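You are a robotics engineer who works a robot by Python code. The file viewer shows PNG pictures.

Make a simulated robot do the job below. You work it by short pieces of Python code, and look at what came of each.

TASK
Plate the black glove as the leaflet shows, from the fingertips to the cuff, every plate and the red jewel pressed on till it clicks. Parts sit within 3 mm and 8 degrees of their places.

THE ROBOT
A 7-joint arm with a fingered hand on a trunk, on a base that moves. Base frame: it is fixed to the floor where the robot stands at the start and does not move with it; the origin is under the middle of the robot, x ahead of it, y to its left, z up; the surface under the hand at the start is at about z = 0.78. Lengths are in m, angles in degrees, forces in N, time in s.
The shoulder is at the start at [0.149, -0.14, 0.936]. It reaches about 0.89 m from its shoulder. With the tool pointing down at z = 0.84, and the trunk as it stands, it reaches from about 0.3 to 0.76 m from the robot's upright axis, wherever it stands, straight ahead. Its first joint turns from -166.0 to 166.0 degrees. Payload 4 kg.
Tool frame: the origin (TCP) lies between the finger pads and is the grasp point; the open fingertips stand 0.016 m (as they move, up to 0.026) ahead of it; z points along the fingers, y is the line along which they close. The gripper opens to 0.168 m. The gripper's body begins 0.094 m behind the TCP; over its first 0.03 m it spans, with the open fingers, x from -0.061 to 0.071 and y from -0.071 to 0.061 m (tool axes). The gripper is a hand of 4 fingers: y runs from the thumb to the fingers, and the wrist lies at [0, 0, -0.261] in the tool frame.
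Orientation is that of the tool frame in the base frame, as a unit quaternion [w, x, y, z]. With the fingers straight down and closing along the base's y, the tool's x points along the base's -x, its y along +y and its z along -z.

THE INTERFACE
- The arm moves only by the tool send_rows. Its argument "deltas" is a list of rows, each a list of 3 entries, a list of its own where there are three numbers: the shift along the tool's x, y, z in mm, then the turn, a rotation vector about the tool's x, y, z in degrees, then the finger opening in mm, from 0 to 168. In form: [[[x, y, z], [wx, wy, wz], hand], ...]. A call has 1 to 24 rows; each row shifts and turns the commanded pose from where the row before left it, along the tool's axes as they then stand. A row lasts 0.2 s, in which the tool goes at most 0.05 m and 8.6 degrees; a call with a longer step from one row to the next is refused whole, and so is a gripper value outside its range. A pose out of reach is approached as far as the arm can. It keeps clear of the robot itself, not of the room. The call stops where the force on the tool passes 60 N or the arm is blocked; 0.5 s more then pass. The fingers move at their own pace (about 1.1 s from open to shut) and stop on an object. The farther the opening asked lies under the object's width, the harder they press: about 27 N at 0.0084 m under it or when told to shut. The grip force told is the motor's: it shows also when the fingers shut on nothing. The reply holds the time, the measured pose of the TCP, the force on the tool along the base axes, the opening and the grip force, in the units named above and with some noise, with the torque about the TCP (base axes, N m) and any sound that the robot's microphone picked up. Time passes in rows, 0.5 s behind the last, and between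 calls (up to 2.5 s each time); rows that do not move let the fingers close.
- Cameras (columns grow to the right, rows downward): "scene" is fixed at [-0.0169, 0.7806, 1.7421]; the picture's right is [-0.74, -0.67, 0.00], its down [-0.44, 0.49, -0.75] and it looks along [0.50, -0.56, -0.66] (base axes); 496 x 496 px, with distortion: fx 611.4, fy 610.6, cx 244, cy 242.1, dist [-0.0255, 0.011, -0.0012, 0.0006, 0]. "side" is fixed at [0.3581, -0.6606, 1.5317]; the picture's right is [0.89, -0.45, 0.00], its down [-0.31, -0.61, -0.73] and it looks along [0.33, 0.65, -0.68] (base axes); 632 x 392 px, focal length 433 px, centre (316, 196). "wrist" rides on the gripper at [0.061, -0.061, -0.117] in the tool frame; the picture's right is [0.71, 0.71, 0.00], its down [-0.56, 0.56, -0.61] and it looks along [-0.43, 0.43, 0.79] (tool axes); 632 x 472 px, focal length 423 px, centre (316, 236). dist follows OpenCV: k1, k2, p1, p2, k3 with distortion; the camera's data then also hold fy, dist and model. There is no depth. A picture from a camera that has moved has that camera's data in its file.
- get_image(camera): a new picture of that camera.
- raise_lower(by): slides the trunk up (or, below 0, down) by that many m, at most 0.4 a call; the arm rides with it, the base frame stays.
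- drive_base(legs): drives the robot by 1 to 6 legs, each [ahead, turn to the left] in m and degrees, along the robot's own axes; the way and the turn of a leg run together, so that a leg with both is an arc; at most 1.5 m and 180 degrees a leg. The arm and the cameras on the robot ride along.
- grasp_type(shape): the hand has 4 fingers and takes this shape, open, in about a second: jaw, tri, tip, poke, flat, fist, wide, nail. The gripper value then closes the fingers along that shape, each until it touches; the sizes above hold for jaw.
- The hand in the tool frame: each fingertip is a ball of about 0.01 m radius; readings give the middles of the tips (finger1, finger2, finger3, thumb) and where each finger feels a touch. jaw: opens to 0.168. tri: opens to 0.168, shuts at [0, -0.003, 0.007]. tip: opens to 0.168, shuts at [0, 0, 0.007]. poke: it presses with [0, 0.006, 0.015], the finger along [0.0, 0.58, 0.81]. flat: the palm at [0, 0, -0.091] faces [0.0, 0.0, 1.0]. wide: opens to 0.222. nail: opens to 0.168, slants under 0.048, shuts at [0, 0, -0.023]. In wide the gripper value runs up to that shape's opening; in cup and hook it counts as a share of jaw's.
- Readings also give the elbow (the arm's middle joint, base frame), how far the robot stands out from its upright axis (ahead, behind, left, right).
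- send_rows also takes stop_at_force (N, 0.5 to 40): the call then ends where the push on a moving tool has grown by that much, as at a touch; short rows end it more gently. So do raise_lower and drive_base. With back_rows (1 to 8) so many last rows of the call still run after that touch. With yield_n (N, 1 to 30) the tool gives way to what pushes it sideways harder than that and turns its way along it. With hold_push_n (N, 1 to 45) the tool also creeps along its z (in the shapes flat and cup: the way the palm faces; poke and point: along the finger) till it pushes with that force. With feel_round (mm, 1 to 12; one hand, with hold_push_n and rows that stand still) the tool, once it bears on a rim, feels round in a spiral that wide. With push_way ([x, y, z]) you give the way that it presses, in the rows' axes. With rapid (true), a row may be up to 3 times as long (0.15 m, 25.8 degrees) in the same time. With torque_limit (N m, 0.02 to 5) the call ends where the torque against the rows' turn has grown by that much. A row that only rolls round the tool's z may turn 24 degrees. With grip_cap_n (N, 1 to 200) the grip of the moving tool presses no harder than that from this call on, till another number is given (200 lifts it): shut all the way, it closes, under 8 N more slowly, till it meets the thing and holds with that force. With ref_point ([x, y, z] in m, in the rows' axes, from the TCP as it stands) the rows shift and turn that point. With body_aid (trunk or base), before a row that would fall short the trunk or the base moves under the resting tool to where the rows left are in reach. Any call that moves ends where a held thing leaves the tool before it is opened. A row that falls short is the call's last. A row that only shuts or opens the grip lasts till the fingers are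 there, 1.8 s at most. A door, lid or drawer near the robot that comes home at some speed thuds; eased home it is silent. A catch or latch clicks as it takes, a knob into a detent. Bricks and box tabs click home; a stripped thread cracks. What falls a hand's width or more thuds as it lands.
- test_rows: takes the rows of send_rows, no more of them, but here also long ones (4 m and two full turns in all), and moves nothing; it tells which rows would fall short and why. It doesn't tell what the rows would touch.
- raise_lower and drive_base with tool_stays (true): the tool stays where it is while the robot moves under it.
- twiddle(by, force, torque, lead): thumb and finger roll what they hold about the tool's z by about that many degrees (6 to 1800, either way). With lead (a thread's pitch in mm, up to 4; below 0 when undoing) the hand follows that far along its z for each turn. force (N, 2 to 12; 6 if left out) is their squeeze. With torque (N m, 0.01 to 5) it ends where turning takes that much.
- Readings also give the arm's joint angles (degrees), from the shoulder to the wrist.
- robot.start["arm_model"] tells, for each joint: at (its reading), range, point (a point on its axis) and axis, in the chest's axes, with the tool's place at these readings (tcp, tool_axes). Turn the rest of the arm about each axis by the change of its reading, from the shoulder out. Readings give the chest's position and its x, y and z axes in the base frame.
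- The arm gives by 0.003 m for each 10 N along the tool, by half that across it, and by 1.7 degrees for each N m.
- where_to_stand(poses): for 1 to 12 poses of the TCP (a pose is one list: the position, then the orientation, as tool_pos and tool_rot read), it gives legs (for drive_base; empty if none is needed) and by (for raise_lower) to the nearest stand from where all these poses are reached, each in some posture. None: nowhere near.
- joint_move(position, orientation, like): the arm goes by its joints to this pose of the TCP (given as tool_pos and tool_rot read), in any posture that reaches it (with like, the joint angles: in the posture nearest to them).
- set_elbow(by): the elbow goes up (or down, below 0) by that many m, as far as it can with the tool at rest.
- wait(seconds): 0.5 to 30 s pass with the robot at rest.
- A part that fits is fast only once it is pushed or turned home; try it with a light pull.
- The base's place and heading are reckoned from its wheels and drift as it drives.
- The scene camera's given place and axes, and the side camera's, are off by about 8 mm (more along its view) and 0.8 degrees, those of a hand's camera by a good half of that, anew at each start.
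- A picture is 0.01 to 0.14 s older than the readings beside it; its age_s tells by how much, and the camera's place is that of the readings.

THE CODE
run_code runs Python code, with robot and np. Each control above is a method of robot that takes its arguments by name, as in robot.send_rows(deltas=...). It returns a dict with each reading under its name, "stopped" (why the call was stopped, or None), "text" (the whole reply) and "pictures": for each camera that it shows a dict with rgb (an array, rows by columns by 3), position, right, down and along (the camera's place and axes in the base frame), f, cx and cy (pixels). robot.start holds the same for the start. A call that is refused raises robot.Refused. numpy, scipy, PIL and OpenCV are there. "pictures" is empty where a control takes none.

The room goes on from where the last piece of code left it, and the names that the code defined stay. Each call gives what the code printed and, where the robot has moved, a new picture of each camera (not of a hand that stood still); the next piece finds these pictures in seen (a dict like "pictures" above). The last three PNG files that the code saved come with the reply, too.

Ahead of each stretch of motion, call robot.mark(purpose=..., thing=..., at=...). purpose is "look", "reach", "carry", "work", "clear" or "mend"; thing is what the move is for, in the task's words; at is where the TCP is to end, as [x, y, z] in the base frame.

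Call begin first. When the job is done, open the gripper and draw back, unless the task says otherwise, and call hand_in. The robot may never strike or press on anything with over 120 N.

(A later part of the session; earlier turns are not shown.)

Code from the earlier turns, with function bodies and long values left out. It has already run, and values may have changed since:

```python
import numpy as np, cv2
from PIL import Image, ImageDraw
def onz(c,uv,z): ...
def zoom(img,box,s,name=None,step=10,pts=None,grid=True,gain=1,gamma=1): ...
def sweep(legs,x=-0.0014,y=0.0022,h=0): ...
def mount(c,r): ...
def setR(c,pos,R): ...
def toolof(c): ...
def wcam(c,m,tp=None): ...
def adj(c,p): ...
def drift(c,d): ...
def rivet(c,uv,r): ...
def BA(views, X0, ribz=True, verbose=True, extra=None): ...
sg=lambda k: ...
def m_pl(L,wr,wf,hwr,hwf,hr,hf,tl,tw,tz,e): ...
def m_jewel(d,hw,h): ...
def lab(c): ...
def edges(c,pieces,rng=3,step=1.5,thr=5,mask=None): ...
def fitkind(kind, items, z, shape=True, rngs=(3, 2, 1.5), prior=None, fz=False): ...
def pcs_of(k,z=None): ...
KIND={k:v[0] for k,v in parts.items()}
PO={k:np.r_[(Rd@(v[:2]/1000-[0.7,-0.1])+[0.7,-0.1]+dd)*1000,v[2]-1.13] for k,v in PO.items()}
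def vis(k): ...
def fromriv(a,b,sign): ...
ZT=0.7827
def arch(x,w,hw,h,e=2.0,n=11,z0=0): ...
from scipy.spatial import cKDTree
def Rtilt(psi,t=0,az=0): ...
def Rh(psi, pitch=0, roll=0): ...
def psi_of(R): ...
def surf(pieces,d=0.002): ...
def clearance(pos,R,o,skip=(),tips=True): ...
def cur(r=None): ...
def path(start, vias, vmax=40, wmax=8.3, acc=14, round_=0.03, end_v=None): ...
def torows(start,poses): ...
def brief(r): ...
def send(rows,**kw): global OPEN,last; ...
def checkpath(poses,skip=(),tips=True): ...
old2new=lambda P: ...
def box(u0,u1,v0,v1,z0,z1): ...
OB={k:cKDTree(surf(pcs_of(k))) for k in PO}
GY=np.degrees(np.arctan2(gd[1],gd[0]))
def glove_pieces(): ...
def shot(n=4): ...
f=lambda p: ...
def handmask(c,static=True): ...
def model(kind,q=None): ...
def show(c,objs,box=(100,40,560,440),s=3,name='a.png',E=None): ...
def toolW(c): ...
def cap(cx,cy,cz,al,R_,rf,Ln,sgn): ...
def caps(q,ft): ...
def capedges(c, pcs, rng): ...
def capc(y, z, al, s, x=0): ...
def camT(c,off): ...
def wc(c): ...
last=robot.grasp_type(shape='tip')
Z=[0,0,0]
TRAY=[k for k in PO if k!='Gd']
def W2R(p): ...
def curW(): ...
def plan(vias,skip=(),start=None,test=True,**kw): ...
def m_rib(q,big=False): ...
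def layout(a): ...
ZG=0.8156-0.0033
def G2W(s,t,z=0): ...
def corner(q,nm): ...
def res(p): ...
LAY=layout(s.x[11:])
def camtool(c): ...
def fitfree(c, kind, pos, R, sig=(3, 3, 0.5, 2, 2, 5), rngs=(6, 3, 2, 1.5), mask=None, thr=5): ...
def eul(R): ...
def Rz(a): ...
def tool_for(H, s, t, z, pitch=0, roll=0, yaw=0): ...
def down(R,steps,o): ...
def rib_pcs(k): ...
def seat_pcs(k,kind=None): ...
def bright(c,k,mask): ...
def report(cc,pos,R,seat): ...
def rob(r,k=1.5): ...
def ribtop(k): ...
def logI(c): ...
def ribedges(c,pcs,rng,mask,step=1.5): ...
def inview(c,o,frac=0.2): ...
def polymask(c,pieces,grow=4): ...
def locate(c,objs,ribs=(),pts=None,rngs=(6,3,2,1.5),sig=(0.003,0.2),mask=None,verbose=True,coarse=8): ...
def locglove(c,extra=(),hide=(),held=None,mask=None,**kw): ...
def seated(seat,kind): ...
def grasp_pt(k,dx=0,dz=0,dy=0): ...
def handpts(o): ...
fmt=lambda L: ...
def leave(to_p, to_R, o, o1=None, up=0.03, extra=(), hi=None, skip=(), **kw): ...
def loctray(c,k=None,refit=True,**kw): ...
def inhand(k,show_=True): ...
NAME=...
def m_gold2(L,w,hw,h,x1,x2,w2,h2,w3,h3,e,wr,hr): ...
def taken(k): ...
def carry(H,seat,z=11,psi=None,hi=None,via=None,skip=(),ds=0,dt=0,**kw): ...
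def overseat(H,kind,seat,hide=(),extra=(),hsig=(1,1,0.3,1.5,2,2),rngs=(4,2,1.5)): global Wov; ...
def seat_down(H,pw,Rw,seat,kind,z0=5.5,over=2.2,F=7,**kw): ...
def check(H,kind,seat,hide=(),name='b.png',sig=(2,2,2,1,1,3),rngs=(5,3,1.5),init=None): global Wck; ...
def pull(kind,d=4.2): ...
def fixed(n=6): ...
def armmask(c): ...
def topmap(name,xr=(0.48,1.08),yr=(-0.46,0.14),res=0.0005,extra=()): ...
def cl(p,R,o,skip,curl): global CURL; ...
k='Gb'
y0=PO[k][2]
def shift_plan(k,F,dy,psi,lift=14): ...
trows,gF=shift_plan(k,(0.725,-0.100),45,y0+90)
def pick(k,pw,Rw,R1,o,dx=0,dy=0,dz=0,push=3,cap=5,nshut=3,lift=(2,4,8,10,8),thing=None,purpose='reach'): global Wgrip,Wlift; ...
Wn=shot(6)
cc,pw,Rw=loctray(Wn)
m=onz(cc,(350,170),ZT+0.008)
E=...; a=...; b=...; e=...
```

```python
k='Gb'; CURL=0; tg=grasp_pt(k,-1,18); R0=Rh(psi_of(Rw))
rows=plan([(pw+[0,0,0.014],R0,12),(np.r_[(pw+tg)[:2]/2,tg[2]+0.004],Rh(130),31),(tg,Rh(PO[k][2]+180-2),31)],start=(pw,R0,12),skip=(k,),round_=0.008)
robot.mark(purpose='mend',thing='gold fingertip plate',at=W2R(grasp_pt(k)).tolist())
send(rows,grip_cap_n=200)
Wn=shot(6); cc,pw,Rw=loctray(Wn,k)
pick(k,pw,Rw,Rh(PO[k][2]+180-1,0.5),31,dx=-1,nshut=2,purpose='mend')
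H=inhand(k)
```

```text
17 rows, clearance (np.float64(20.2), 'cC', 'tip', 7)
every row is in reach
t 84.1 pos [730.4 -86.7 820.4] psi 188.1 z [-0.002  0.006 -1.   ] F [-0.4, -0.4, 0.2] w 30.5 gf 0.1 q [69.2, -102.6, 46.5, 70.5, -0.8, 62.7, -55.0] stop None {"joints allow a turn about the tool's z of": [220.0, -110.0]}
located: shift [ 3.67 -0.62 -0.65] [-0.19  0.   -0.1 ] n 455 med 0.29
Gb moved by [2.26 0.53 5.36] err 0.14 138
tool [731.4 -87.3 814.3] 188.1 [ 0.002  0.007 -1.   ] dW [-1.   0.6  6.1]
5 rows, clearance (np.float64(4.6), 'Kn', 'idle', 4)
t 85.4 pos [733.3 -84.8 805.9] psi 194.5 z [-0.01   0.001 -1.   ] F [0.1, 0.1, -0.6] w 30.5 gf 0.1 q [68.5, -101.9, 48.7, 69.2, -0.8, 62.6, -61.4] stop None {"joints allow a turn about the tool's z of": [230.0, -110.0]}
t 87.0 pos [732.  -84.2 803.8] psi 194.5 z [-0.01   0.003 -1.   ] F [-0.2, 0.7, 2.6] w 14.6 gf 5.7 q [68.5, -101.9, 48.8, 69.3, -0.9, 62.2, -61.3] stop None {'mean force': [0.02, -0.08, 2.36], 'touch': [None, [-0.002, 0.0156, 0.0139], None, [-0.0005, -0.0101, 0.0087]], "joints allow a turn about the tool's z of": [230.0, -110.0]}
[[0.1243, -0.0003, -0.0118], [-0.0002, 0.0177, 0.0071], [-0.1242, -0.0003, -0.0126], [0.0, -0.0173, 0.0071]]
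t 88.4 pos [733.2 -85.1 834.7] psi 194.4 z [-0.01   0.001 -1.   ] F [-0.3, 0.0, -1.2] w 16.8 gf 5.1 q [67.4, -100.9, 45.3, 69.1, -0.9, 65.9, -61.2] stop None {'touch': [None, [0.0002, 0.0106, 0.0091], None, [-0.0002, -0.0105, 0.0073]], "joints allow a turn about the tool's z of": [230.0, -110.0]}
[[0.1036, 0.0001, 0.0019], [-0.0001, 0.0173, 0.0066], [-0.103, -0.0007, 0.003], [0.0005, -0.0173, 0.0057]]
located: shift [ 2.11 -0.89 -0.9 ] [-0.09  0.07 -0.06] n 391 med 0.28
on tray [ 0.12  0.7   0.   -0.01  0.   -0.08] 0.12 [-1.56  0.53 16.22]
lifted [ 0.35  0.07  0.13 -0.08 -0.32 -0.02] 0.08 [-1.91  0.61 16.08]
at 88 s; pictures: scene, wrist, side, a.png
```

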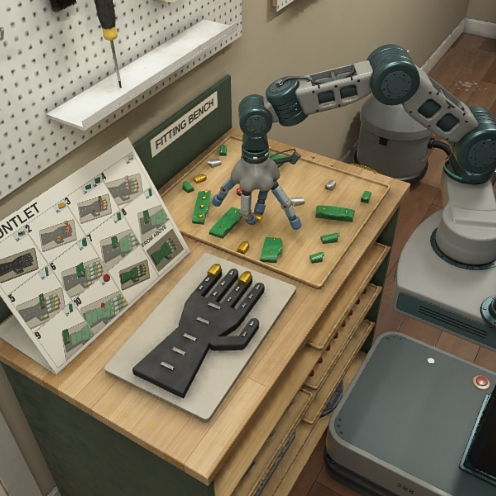

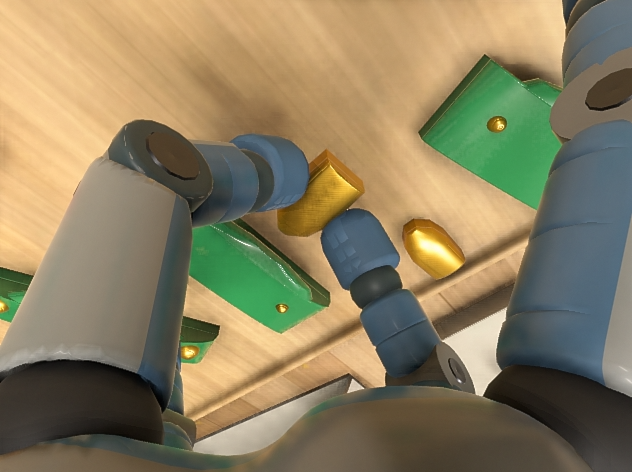

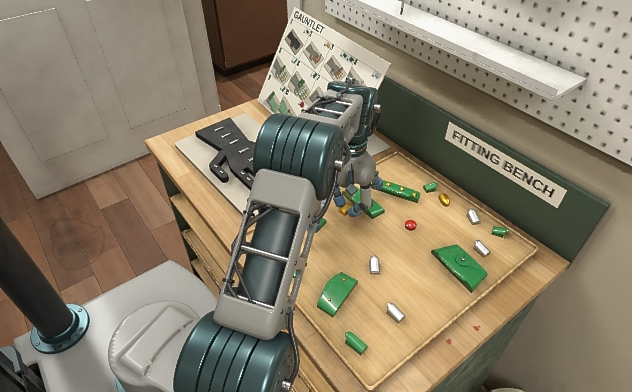

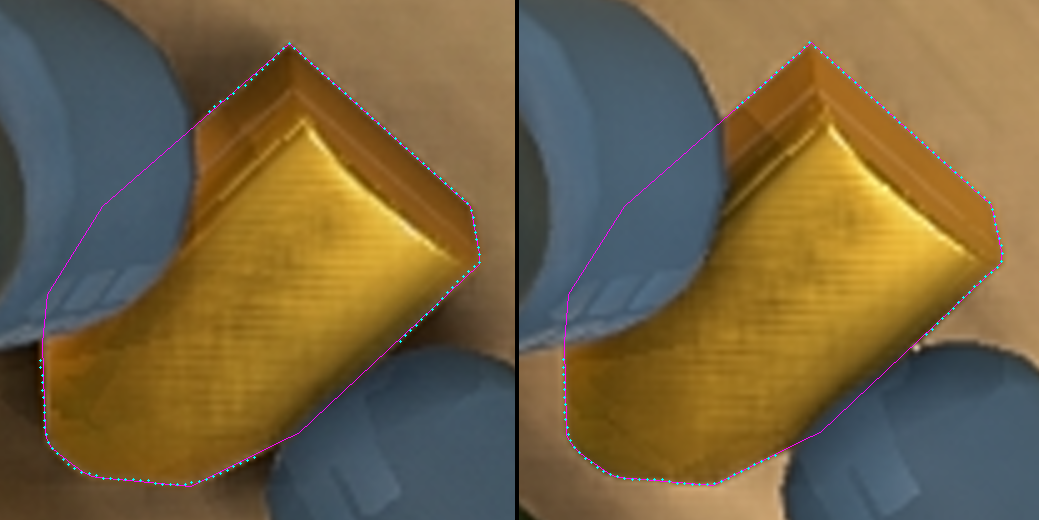

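```python
taken('Gb'); CURL=2
rows,p1=carry(H,'R1',z=13,hi=ZG+0.016+0.03,roll=-2,pitch=0.5,ds=1)
robot.mark(purpose='carry',thing='gold fingertip plate',at=W2R(p1).tolist())
send(rows)
if not last['stopped']: H,pw,Rw=overseat(H,'gold','R1')
```

```text
14 rows, clearance (np.float64(3.6), 'onP1', 'tip', 13)
every row is in reach
t 91.7 pos [652.2  92.  846.2] psi 101.6 z [-0.037  0.012 -0.999] F [0.3, -0.7, -0.2] w 16.5 gf 4.8 q [39.6, -92.4, 48.2, 59.6, -7.1, 72.4, 57.0] stop None {'touch': [None, [0.0002, 0.01, 0.0097], None, [-0.0004, -0.0097, 0.0085]], "joints allow a turn about the tool's z of": [110.0, -290.0]}
in hand moved [-0.2   0.03  0.2   0.02  0.32  0.09] 0.18 [-1.7   0.64 15.89]
located: shift [ 0.44 -0.3   0.7 ] [-0.18 -0.    0.12] n 536 med 0.43
R1 s,t,z [-0.38 -0.95 12.45] yaw,pitch,roll [ 0.84  0.28 -2.13]
dW [-0.6 -1.1  5.5]
at 92 s; pictures: scene, wrist, side, b.png
```

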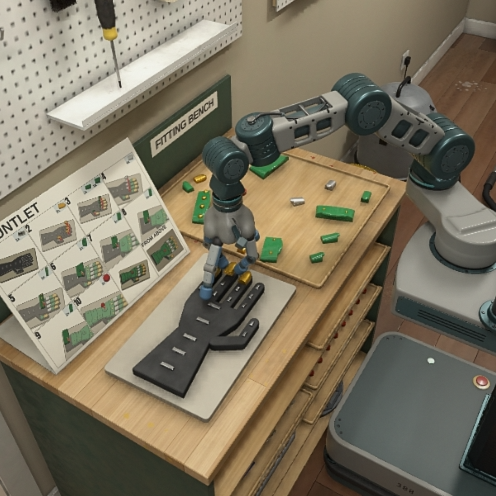

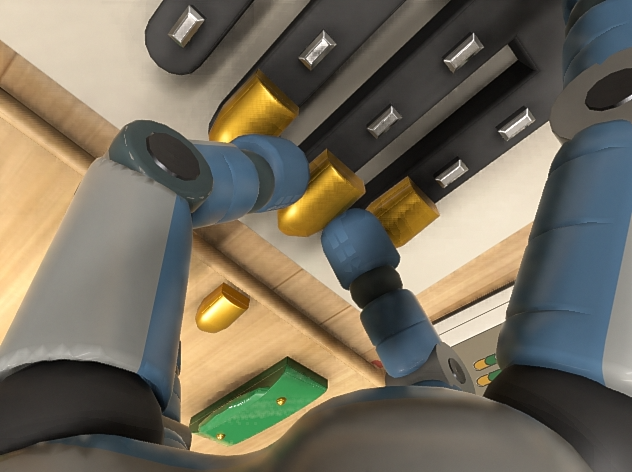

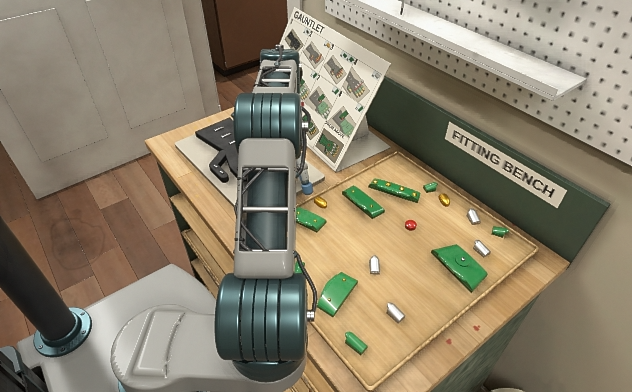

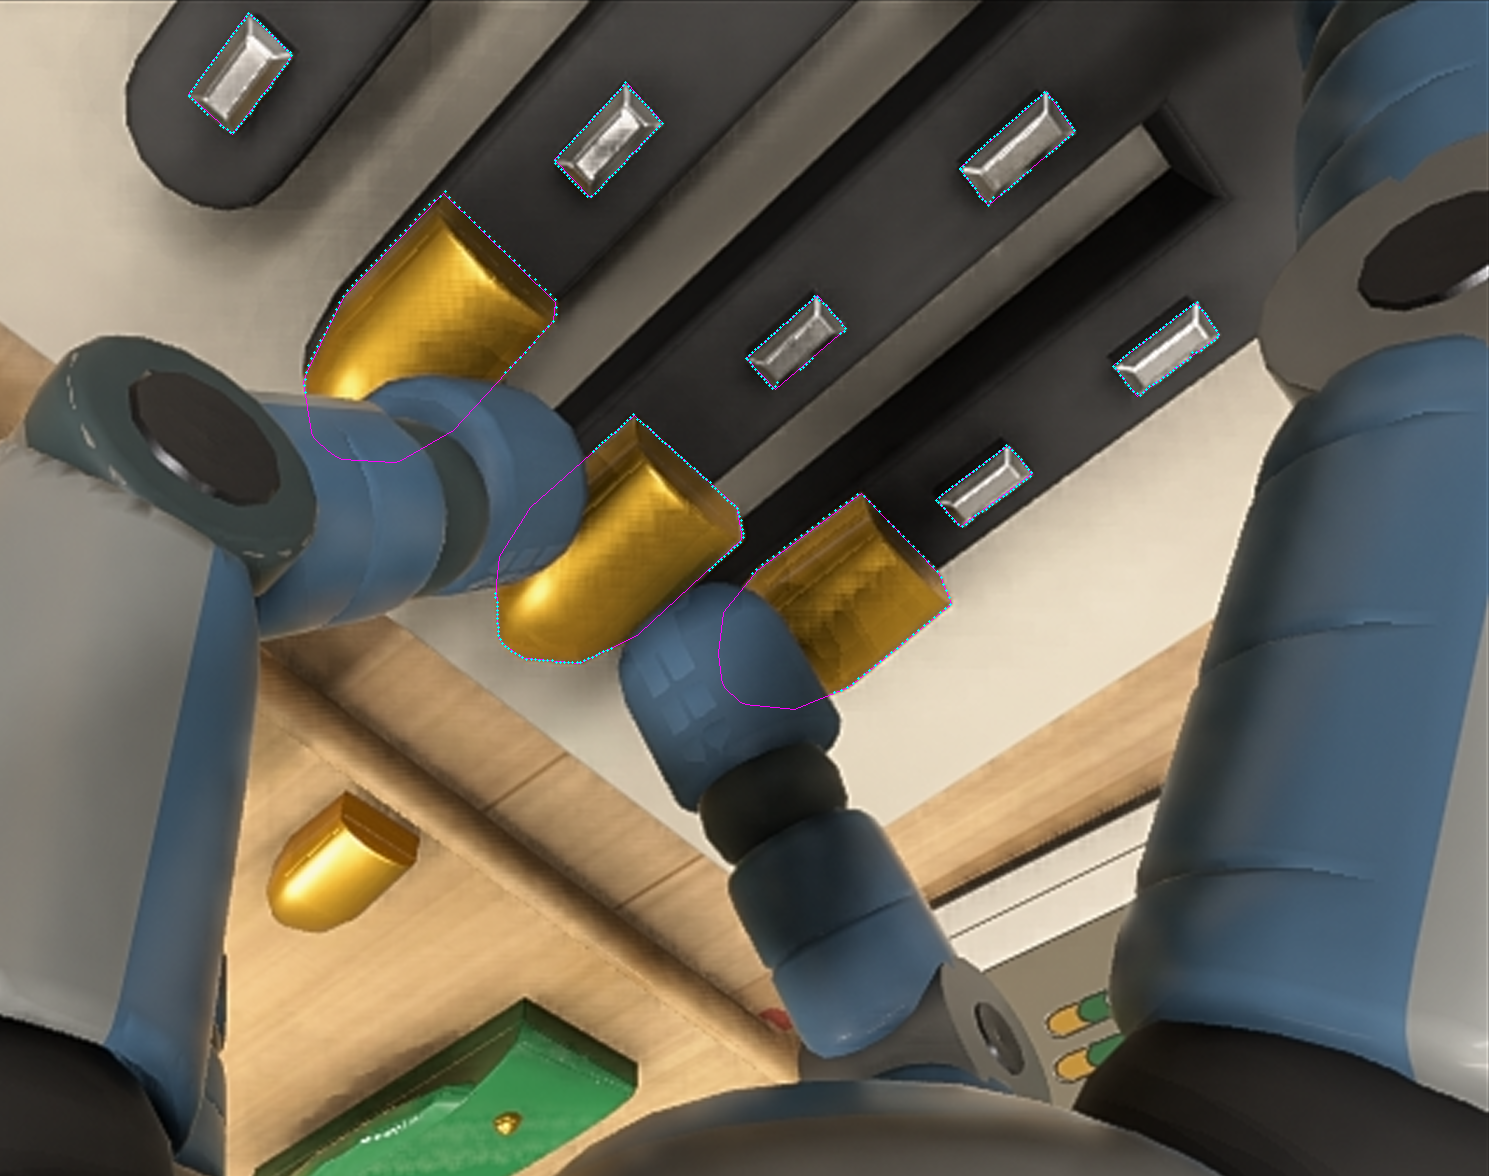

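```python
ok=seat_down(H,pw,Rw,'R1','gold',z0=8,over=1.5,F=3,roll=-2,pitch=0.5); print(last['fingertips'])
pw,Rw,a,b=check(H,'gold','R1',init=(G2W(*LAY['R1'],4),Rz(GY)),sig=(2,2,3,2,2,3),rngs=(8,5,3,1.5))
```

```text
3 rows, clearance (np.float64(-0.6), 'onP1', 'tip', 2)
t 94.0 pos [654.5  91.4 836.4] psi 100.4 z [-0.035  0.011 -0.999] F [-0.2, -0.4, 2.3] w 16.5 gf 5.2 q [39.8, -92.5, 48.9, 60.2, -6.6, 71.1, 57.5] stop stopped in row 9: the force on the tool changed by as much as was asked; the commanded pose now lies on the row's line, as far along as the tool got {'touch': [None, [-0.0001, 0.01, 0.0091], None, [0.0001, -0.0104, 0.0076]], "joints allow a turn about the tool's z of": [110.0, -300.0], 'stopped in row 9': "the force on the tool changed by as much as was asked; the commanded pose now lies on the row's line, as far along as the tool got"}
[[0.103, 0.0002, 0.0034], [-0.0001, 0.0173, 0.0066], [-0.1016, 0.0003, 0.0023], [0.0005, -0.0173, 0.0057]]
located: shift [ 0.71  0.41 -0.17] [-0.21  0.05  0.04] n 553 med 0.46
seen R1 s,t,z [0.34 0.37 4.27] yaw,pitch,roll [-0.11  2.99 -2.18]
as held R1 s,t,z [0.79 0.54 3.68] yaw,pitch,roll [-0.27  0.35 -2.1 ]
at 94 s; pictures: scene, wrist, side, b.png
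```

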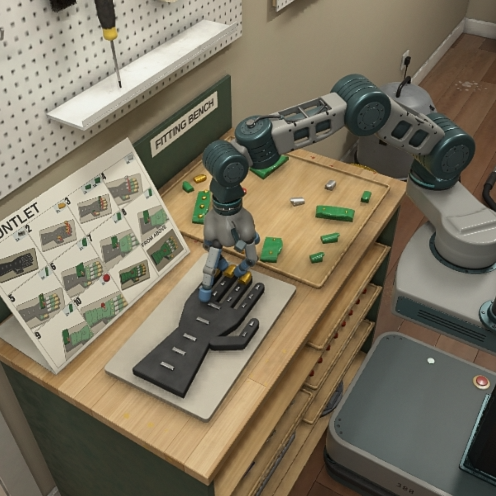

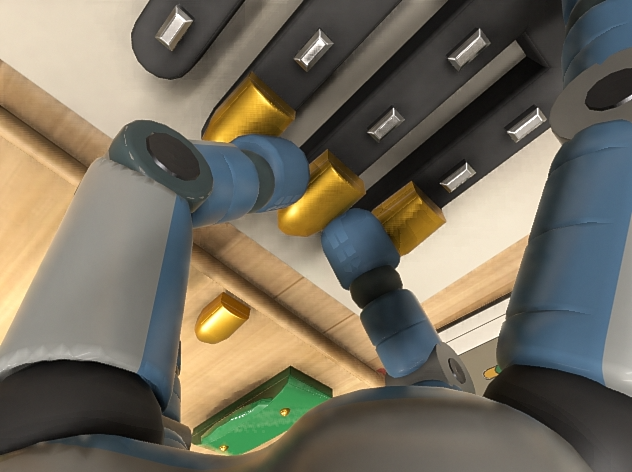

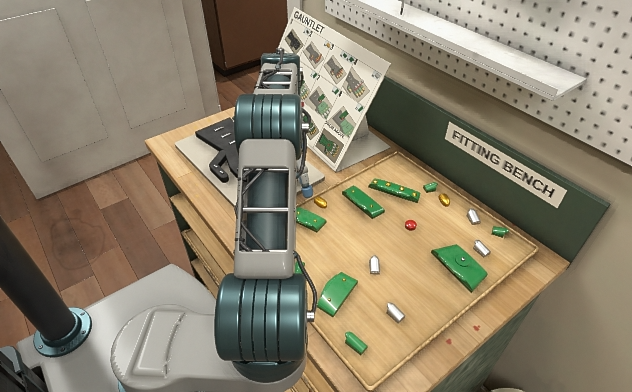

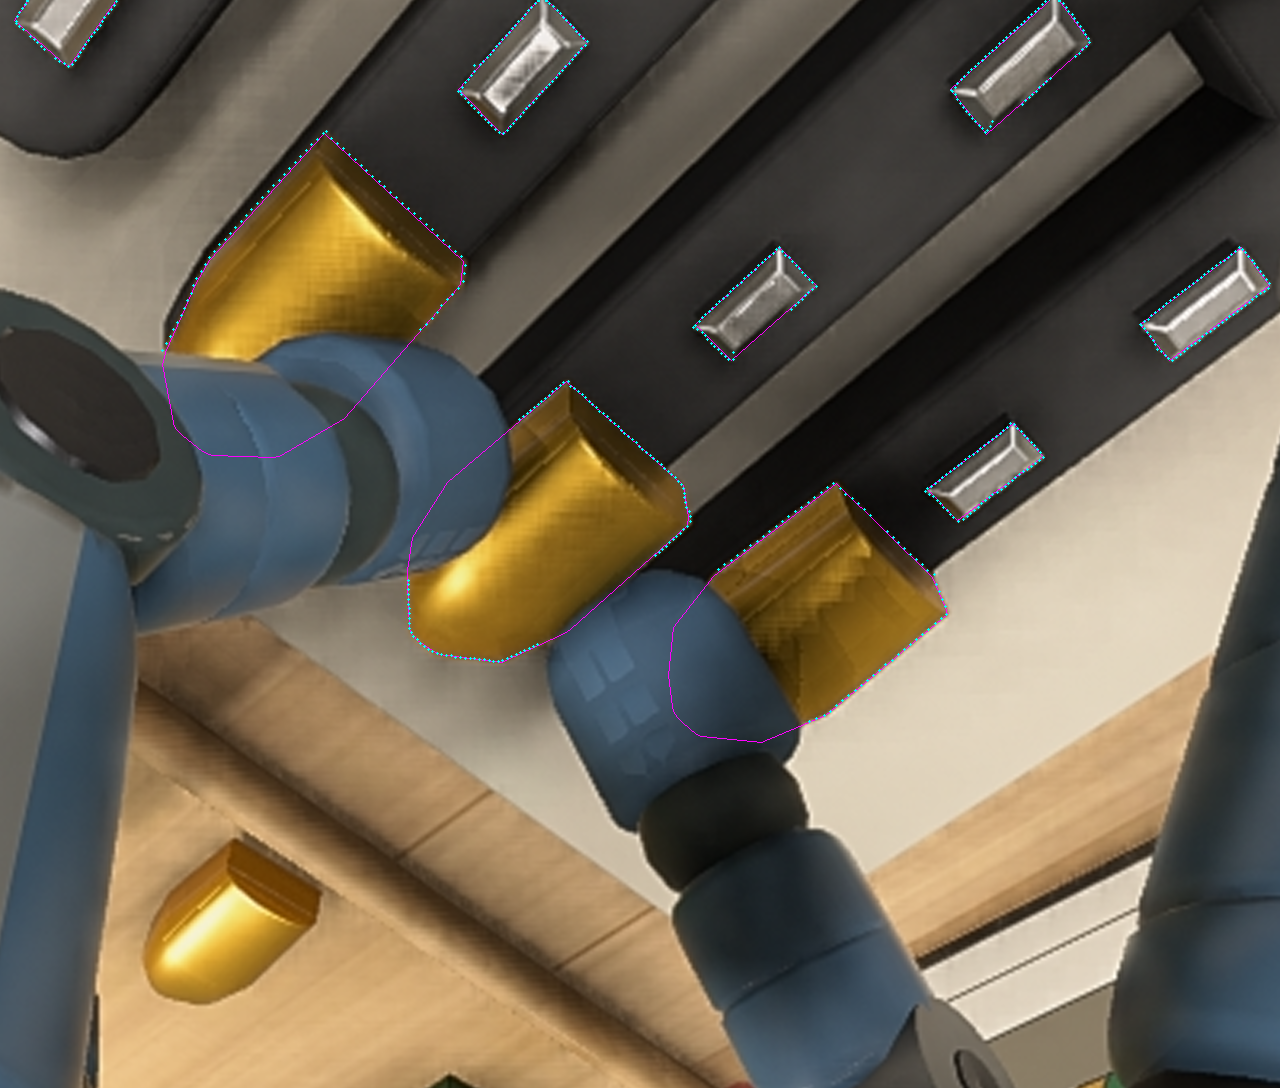

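```python
robot.mark(purpose='work',thing='gold fingertip plate',at=(cur()[0]-[0,0,0.004]).tolist())
send(down(cur()[1],[1]*6,0),stop_at_force=7); print(last['fingertips'])
pw,Rw,a,b=check(H,'gold','R1',init=(G2W(*LAY['R1'],1),Rz(GY)),sig=(2,2,3,2,2,3),rngs=(8,5,3,1.5))
```

```text
t 95.9 pos [653.3  92.5 836. ] psi 100.4 z [-0.035  0.011 -0.999] F [0.1, -0.2, 2.6] w 17.7 gf 4.8 q [39.7, -92.4, 49.0, 60.5, -6.6, 70.8, 57.5] stop stopped in row 6: the force on the tool changed by as much as was asked; the commanded pose now lies on the row's line, as far along as the tool got {'touch': [None, [-0.0002, 0.0122, 0.0089], None, [-0.0002, -0.0132, 0.0076]], "joints allow a turn about the tool's z of": [110.0, -300.0], 'stopped in row 6': "the force on the tool changed by as much as was asked; the commanded pose now lies on the row's line, as far along as the tool got"}
[[0.103, 0.0002, 0.0034], [-0.0001, 0.0173, 0.0066], [-0.1016, 0.0003, 0.0023], [0.0005, -0.0173, 0.0057]]
located: shift [ 0.49  0.59 -0.26] [-0.14 -0.01  0.02] n 560 med 0.42
seen R1 s,t,z [-0.27 -0.12  2.54] yaw,pitch,roll [ 0.19  2.99 -1.26]
as held R1 s,t,z [0.27 0.28 1.59] yaw,pitch,roll [-0.27  0.31 -2.12]
at 96 s; pictures: scene, wrist, side, b.png
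```

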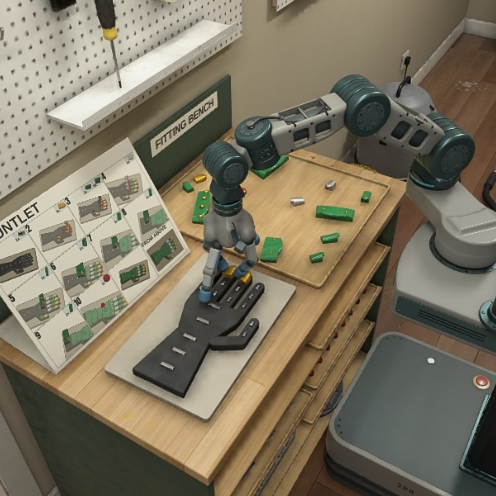

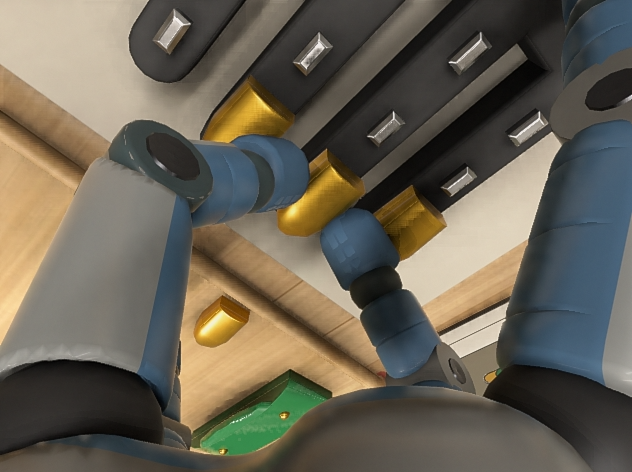

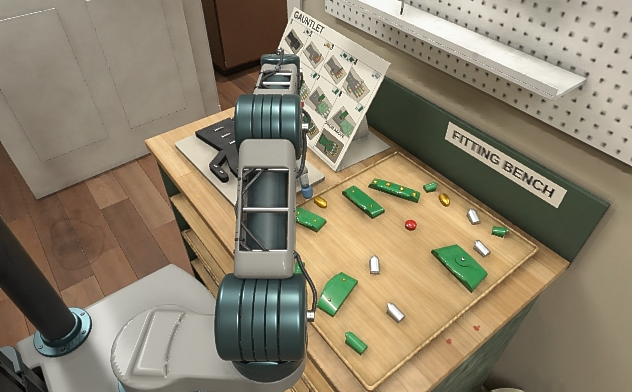

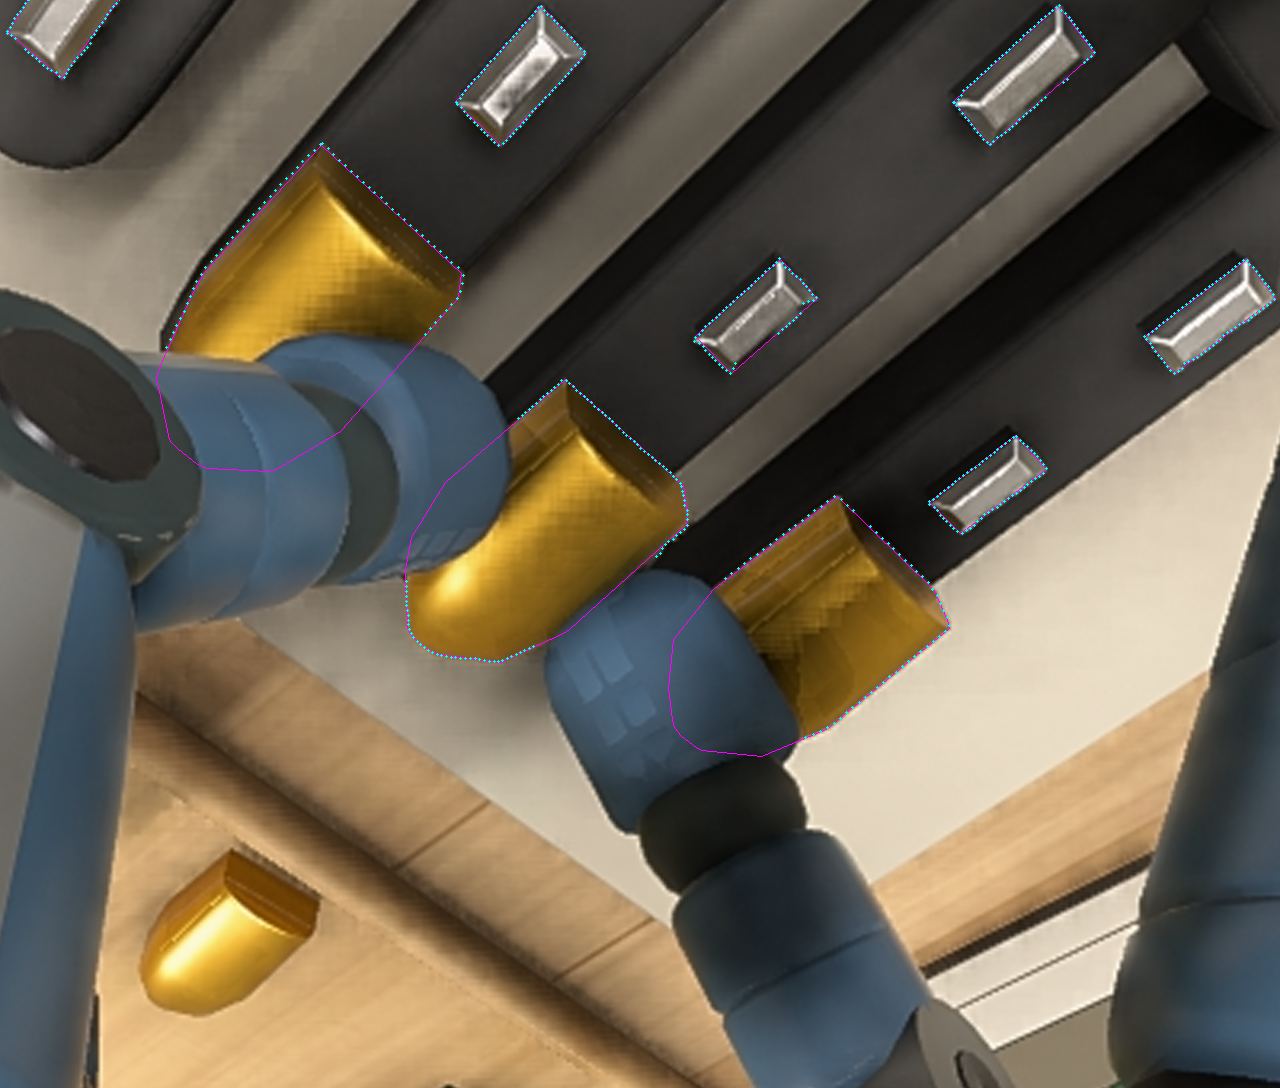

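```python
RB=np.array([[-1.,0,0],[0,1,0],[0,0,-1]]); RA=np.array([[1.,0,0],[0,-1,0],[0,0,-1]])  # part axes in the tool frame (tool x to the rear / front)
def press_top(pw,Rw,seat,kind,zp,RH=RB,ds=0,o1=23,F=9,z0=6,over=3.5,pitch=0):
    Hp=(np.array([0,0.0006,zp/1000]),RH); p1,R1=tool_for(Hp,LAY[seat][0]+ds,LAY[seat][1],z0,pitch=pitch)
    mid=np.r_[(pw[:2]+p1[:2])/2,p1[2]-0.003]
    poses=[(pw+[0,0,0.0003],Rw,o1),(pw+[0,0,0.003],Rw,o1),(pw+[0,0,0.008],Rw,o1),(mid,R1,o1),(p1,R1,12),(p1,R1,3),(p1-[0,0,0.0003],R1,3)]
    robot.mark(purpose='work',thing=NAME[kind],at=W2R(p1-[0,0,z0/1000]).tolist())
    send(torows((pw,Rw),poses),grip_cap_n=200)
    global Wtop
    Wtop=shot(2)
    if last['stopped']: return
    n=int(np.ceil((z0+over)/1.2)); send(down(R1,[(z0+over)/n]*n,3),stop_at_force=F); print(last['fingertips'])
    return 'snap' in str(last.get('heard',''))
ok=press_top(pw,Rw,'R1','gold',27.5)
pw,Rw,a,b=check(None,'gold','R1',sig=(1,1,2,2,2,2),rngs=(4,3,1.5)); print((pw-G2W(*LAY['R1']))*1000)
zoom(Wtop['rgb'],(200,80,460,300),4,'a.png',grid=False)
```

```text
t 98.9 pos [653.6  89.2 850.3] psi 101.3 z [-0.003  0.005 -1.   ] F [0.5, 0.7, 0.6] w 0.0 gf 26.9 q [40.1, -94.5, 46.9, 60.9, -1.0, 71.9, 53.0] stop None {"joints allow a turn about the tool's z of": [120.0, -220.0]}
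t 101.2 pos [653.8  90.5 846. ] psi 101.9 z [ 0.002  0.009 -1.   ] F [0.0, 0.1, 2.3] w 0.0 gf 27.2 q [40.2, -94.7, 47.1, 61.5, -0.6, 70.9, 52.2] stop stopped in row 8: the force on the tool changed by as much as was asked; the commanded pose now lies on the row's line, as far along as the tool got {"joints allow a turn about the tool's z of": [120.0, -220.0], 'heard': 'snap', 'stopped in row 8': "the force on the tool changed by as much as was asked; the commanded pose now lies on the row's line, as far along as the tool got"}
[[0.097, -0.0003, 0.0049], [0.0001, 0.0067, 0.0072], [-0.0963, -0.0001, 0.005], [-0.0001, -0.0047, 0.0056]]
located: shift [1.22 0.02 1.16] [-0.21  0.02  0.12] n 569 med 0.44
seen R1 s,t,z [-0.25 -0.25  0.25] yaw,pitch,roll [ 1.52 -0.03 -0.25]
[ 0.5032 -0.6755 28.1699]
at 101 s; pictures: scene, wrist, side, b.png, a.png
```

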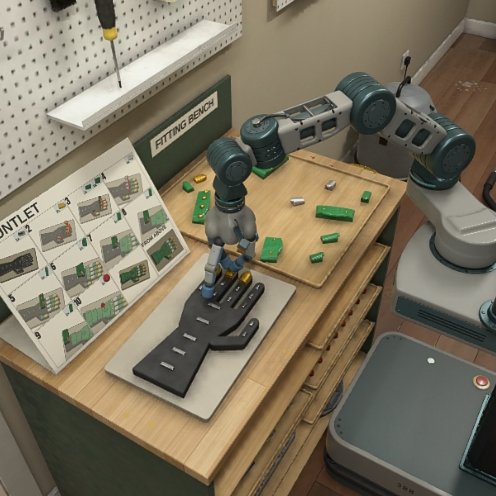

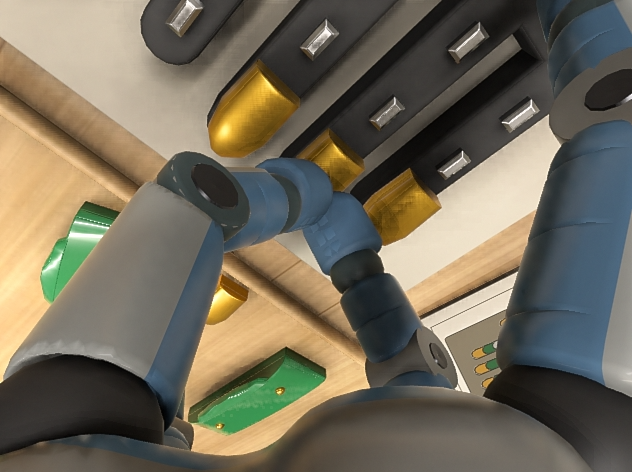

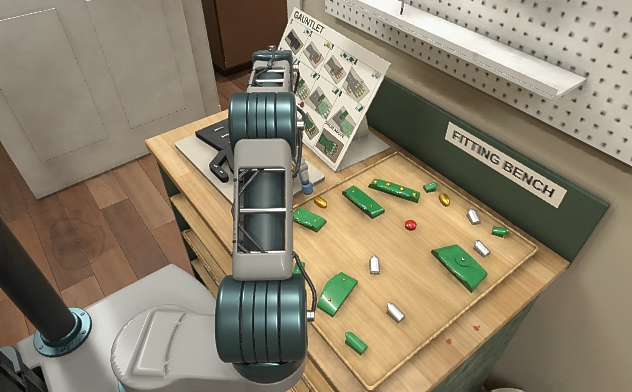

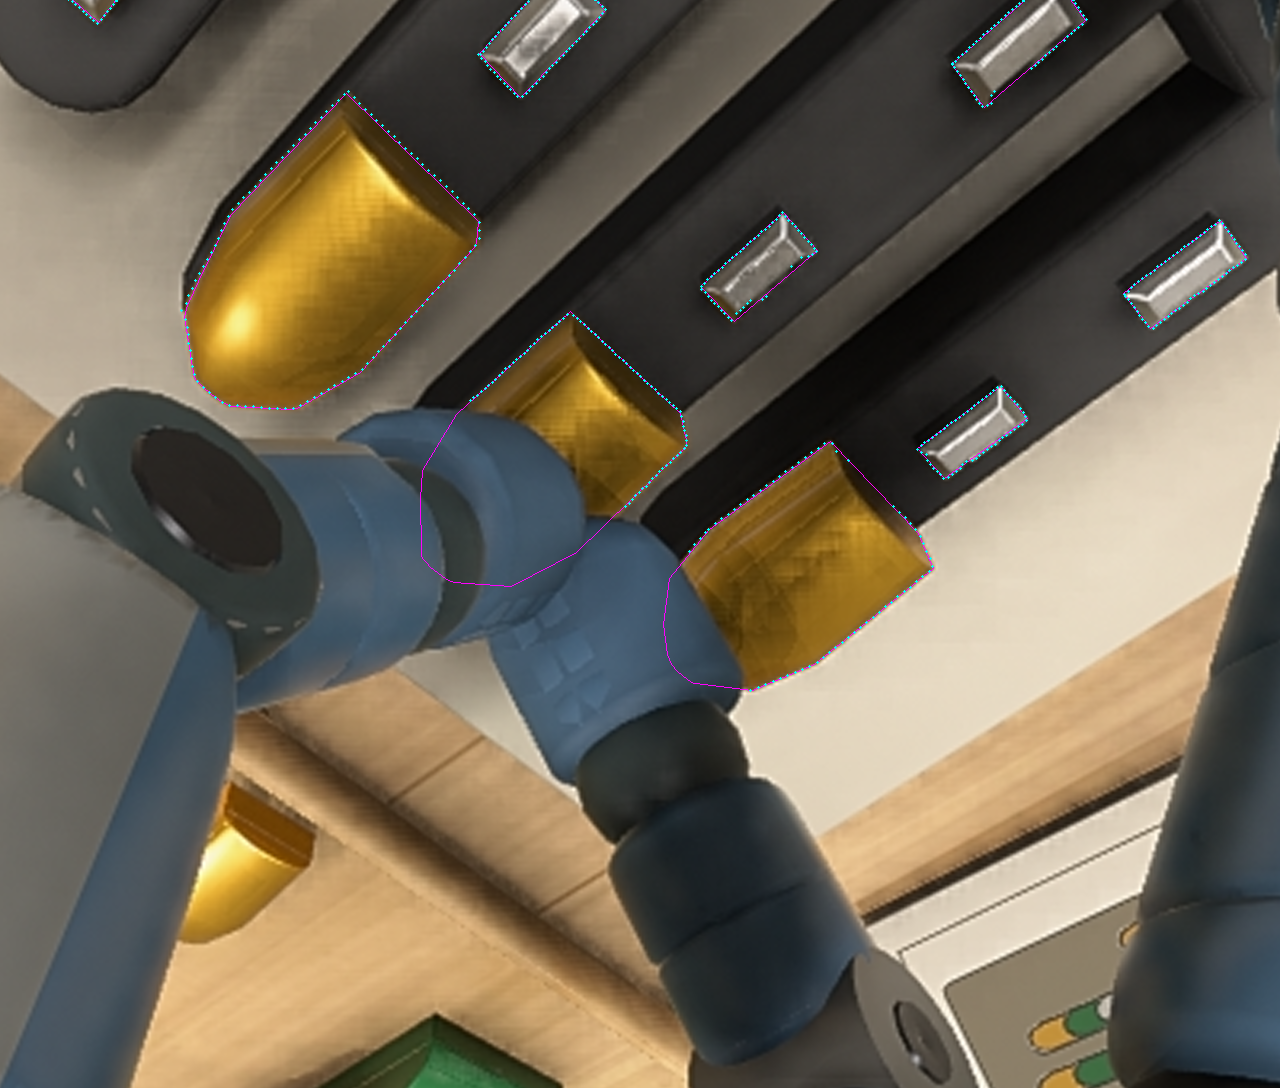

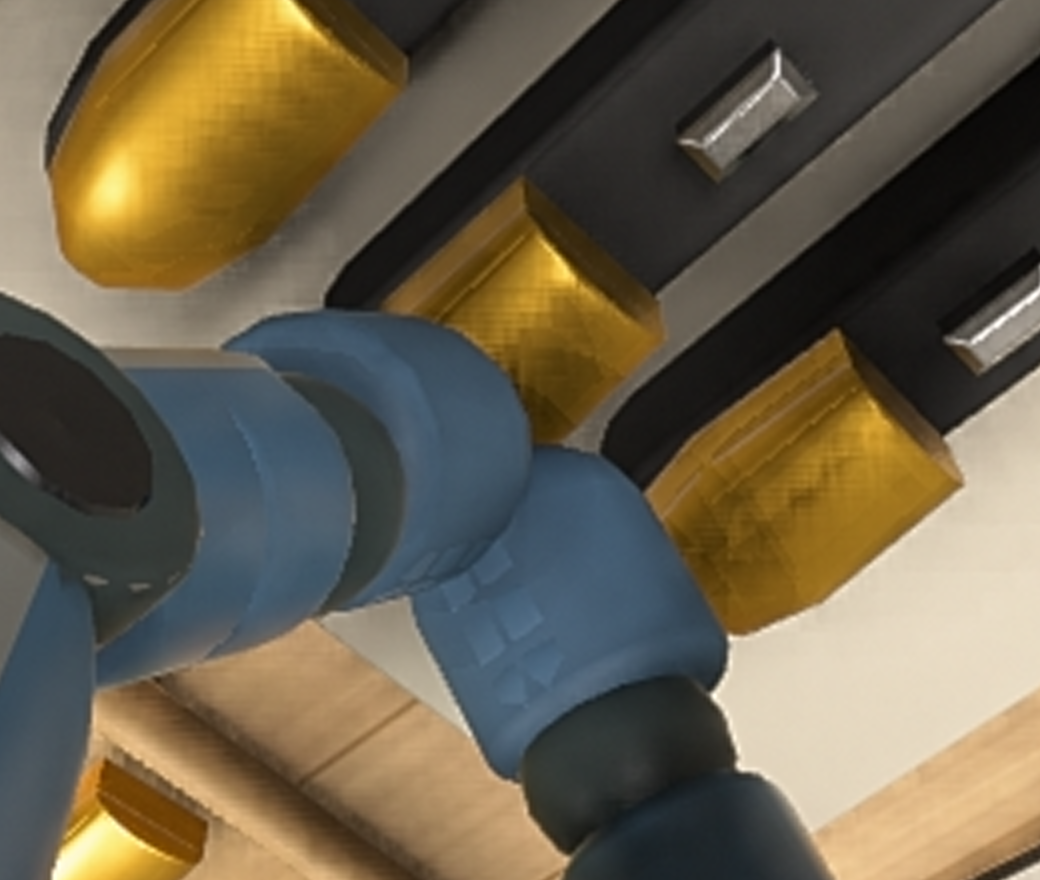

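```python
seated('R1','gold')
import inspect
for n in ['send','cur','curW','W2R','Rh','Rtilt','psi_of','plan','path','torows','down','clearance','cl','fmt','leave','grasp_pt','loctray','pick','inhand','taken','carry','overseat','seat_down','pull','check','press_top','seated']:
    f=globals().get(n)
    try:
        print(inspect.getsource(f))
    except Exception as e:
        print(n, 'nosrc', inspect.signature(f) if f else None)
```

```text
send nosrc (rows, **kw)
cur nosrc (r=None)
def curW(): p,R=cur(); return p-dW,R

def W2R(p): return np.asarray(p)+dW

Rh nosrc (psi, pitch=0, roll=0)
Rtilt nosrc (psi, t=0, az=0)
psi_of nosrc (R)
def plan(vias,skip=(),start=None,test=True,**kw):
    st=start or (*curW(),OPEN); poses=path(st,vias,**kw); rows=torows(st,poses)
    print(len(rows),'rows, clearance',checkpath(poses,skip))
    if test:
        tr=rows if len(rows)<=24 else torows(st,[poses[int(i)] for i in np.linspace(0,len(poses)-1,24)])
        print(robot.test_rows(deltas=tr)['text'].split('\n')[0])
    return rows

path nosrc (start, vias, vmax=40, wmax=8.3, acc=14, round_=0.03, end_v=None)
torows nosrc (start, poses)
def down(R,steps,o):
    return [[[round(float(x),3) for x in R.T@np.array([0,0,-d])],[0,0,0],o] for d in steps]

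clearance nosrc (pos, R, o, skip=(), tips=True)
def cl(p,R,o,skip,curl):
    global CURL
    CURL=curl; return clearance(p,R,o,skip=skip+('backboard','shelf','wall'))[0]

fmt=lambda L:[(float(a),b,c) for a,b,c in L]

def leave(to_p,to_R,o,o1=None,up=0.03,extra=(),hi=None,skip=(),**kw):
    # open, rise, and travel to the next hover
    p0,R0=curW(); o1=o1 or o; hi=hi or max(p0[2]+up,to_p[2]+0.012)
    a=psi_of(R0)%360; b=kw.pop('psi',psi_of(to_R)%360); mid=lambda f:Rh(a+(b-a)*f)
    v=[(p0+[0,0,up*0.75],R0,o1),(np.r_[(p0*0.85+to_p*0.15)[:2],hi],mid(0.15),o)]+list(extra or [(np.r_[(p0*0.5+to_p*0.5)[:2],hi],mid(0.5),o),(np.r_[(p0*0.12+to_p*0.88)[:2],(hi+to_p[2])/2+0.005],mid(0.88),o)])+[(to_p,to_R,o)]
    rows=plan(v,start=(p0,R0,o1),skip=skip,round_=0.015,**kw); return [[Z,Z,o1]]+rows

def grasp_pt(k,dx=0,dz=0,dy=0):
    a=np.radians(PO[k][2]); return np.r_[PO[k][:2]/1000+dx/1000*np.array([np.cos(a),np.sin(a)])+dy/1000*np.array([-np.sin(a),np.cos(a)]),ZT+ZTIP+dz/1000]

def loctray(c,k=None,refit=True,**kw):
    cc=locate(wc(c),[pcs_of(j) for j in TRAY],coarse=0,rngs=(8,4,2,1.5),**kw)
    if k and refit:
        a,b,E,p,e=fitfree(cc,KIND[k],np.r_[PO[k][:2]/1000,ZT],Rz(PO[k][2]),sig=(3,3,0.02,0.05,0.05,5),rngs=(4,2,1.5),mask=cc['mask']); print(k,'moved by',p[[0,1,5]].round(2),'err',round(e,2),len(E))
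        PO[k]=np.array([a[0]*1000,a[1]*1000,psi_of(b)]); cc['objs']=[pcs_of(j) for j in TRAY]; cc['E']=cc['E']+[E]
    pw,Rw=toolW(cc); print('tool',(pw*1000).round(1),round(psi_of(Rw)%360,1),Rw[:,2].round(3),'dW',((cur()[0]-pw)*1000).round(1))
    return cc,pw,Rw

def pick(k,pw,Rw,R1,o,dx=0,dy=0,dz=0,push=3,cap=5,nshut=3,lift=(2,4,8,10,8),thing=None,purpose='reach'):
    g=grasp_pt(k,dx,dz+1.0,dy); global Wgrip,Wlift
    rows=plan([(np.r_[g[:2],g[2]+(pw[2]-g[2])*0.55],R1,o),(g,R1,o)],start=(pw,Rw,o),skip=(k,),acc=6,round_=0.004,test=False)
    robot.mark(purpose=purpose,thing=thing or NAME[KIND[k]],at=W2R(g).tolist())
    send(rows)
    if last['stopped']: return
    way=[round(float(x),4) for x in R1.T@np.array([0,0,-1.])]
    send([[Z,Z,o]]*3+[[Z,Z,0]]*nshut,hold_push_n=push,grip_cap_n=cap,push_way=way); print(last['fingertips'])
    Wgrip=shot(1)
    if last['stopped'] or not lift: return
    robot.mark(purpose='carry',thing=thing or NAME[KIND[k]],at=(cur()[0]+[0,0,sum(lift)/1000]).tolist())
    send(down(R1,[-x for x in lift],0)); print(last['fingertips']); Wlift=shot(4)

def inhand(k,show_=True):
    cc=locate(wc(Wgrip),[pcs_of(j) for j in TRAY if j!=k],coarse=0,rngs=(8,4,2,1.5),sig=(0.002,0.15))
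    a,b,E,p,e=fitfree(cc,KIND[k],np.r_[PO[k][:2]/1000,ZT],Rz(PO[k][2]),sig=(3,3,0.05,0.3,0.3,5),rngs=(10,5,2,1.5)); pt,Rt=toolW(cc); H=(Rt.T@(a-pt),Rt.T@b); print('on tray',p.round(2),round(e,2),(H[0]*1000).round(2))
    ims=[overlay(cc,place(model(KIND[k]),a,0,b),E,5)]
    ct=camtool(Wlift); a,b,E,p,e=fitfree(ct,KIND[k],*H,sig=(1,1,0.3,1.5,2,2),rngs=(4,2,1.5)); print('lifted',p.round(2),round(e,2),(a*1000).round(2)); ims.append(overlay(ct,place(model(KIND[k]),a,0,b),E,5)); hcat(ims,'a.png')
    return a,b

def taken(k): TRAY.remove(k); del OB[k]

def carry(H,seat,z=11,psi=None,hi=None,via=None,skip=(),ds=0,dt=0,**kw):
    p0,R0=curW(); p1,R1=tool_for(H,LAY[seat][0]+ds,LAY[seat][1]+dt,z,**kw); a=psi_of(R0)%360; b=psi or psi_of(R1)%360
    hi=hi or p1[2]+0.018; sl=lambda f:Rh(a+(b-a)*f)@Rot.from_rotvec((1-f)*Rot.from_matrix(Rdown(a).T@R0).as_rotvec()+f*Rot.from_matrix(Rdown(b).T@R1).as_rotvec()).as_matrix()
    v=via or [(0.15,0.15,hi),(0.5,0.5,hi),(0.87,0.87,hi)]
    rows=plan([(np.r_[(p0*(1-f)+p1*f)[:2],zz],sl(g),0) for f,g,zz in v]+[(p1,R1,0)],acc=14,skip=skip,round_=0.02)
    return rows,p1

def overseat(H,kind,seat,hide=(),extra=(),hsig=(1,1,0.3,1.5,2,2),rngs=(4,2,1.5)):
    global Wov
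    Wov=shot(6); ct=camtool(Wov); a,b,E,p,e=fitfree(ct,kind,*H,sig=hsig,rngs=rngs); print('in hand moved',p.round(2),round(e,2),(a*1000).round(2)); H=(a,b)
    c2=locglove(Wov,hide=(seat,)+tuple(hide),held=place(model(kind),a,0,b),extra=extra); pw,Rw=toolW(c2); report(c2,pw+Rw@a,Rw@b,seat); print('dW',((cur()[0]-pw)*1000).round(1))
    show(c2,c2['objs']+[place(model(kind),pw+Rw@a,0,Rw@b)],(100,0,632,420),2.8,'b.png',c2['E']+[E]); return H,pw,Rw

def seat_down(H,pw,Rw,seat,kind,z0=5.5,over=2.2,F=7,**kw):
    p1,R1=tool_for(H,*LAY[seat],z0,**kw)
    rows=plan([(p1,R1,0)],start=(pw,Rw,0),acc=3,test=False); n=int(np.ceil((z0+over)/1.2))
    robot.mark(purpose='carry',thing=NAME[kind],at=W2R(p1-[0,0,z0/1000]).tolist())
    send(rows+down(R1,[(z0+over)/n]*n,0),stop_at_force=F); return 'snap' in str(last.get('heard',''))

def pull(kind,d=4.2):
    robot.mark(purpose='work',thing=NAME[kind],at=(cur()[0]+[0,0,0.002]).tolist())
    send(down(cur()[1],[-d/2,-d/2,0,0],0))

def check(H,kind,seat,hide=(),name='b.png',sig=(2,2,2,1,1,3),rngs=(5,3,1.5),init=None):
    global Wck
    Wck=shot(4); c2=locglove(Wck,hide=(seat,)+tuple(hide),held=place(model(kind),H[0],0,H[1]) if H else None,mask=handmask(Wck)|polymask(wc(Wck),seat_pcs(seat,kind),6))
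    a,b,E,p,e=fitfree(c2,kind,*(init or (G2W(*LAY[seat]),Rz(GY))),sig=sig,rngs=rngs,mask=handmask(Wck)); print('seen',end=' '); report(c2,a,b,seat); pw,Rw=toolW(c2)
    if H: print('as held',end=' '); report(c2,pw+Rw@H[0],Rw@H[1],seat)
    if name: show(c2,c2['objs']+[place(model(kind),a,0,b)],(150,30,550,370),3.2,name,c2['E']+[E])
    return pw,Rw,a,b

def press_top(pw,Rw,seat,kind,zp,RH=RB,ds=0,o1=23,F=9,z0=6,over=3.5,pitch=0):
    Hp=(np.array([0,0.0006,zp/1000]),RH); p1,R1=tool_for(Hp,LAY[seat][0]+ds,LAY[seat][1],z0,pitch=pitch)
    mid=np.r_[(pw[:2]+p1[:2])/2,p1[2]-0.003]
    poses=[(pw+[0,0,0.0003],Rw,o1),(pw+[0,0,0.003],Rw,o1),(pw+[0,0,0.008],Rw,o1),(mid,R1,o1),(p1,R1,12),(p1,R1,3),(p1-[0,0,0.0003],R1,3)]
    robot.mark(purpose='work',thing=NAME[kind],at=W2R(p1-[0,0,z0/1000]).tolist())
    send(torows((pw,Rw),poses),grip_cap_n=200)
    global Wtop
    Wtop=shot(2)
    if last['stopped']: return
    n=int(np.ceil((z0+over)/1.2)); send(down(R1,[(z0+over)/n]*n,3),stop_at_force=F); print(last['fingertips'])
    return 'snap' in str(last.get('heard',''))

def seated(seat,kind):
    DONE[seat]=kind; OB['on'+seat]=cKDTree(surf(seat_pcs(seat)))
at 101 s; pictures: none, as the robot has not moved
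```

```python
topmap('a.png')
s,d=fixed(3)
Image.fromarray(np.asarray(s['rgb']).astype(np.uint8)).resize((1240,1240),Image.LANCZOS).save('b.png')
Image.fromarray(np.asarray(d['rgb']).astype(np.uint8)).resize((1580,980),Image.LANCZOS).save('c.png')
import os; print(os.getcwd())
```

```text
/workdir/runs/start0
at 101 s; pictures: a.png, b.png, c.png
```

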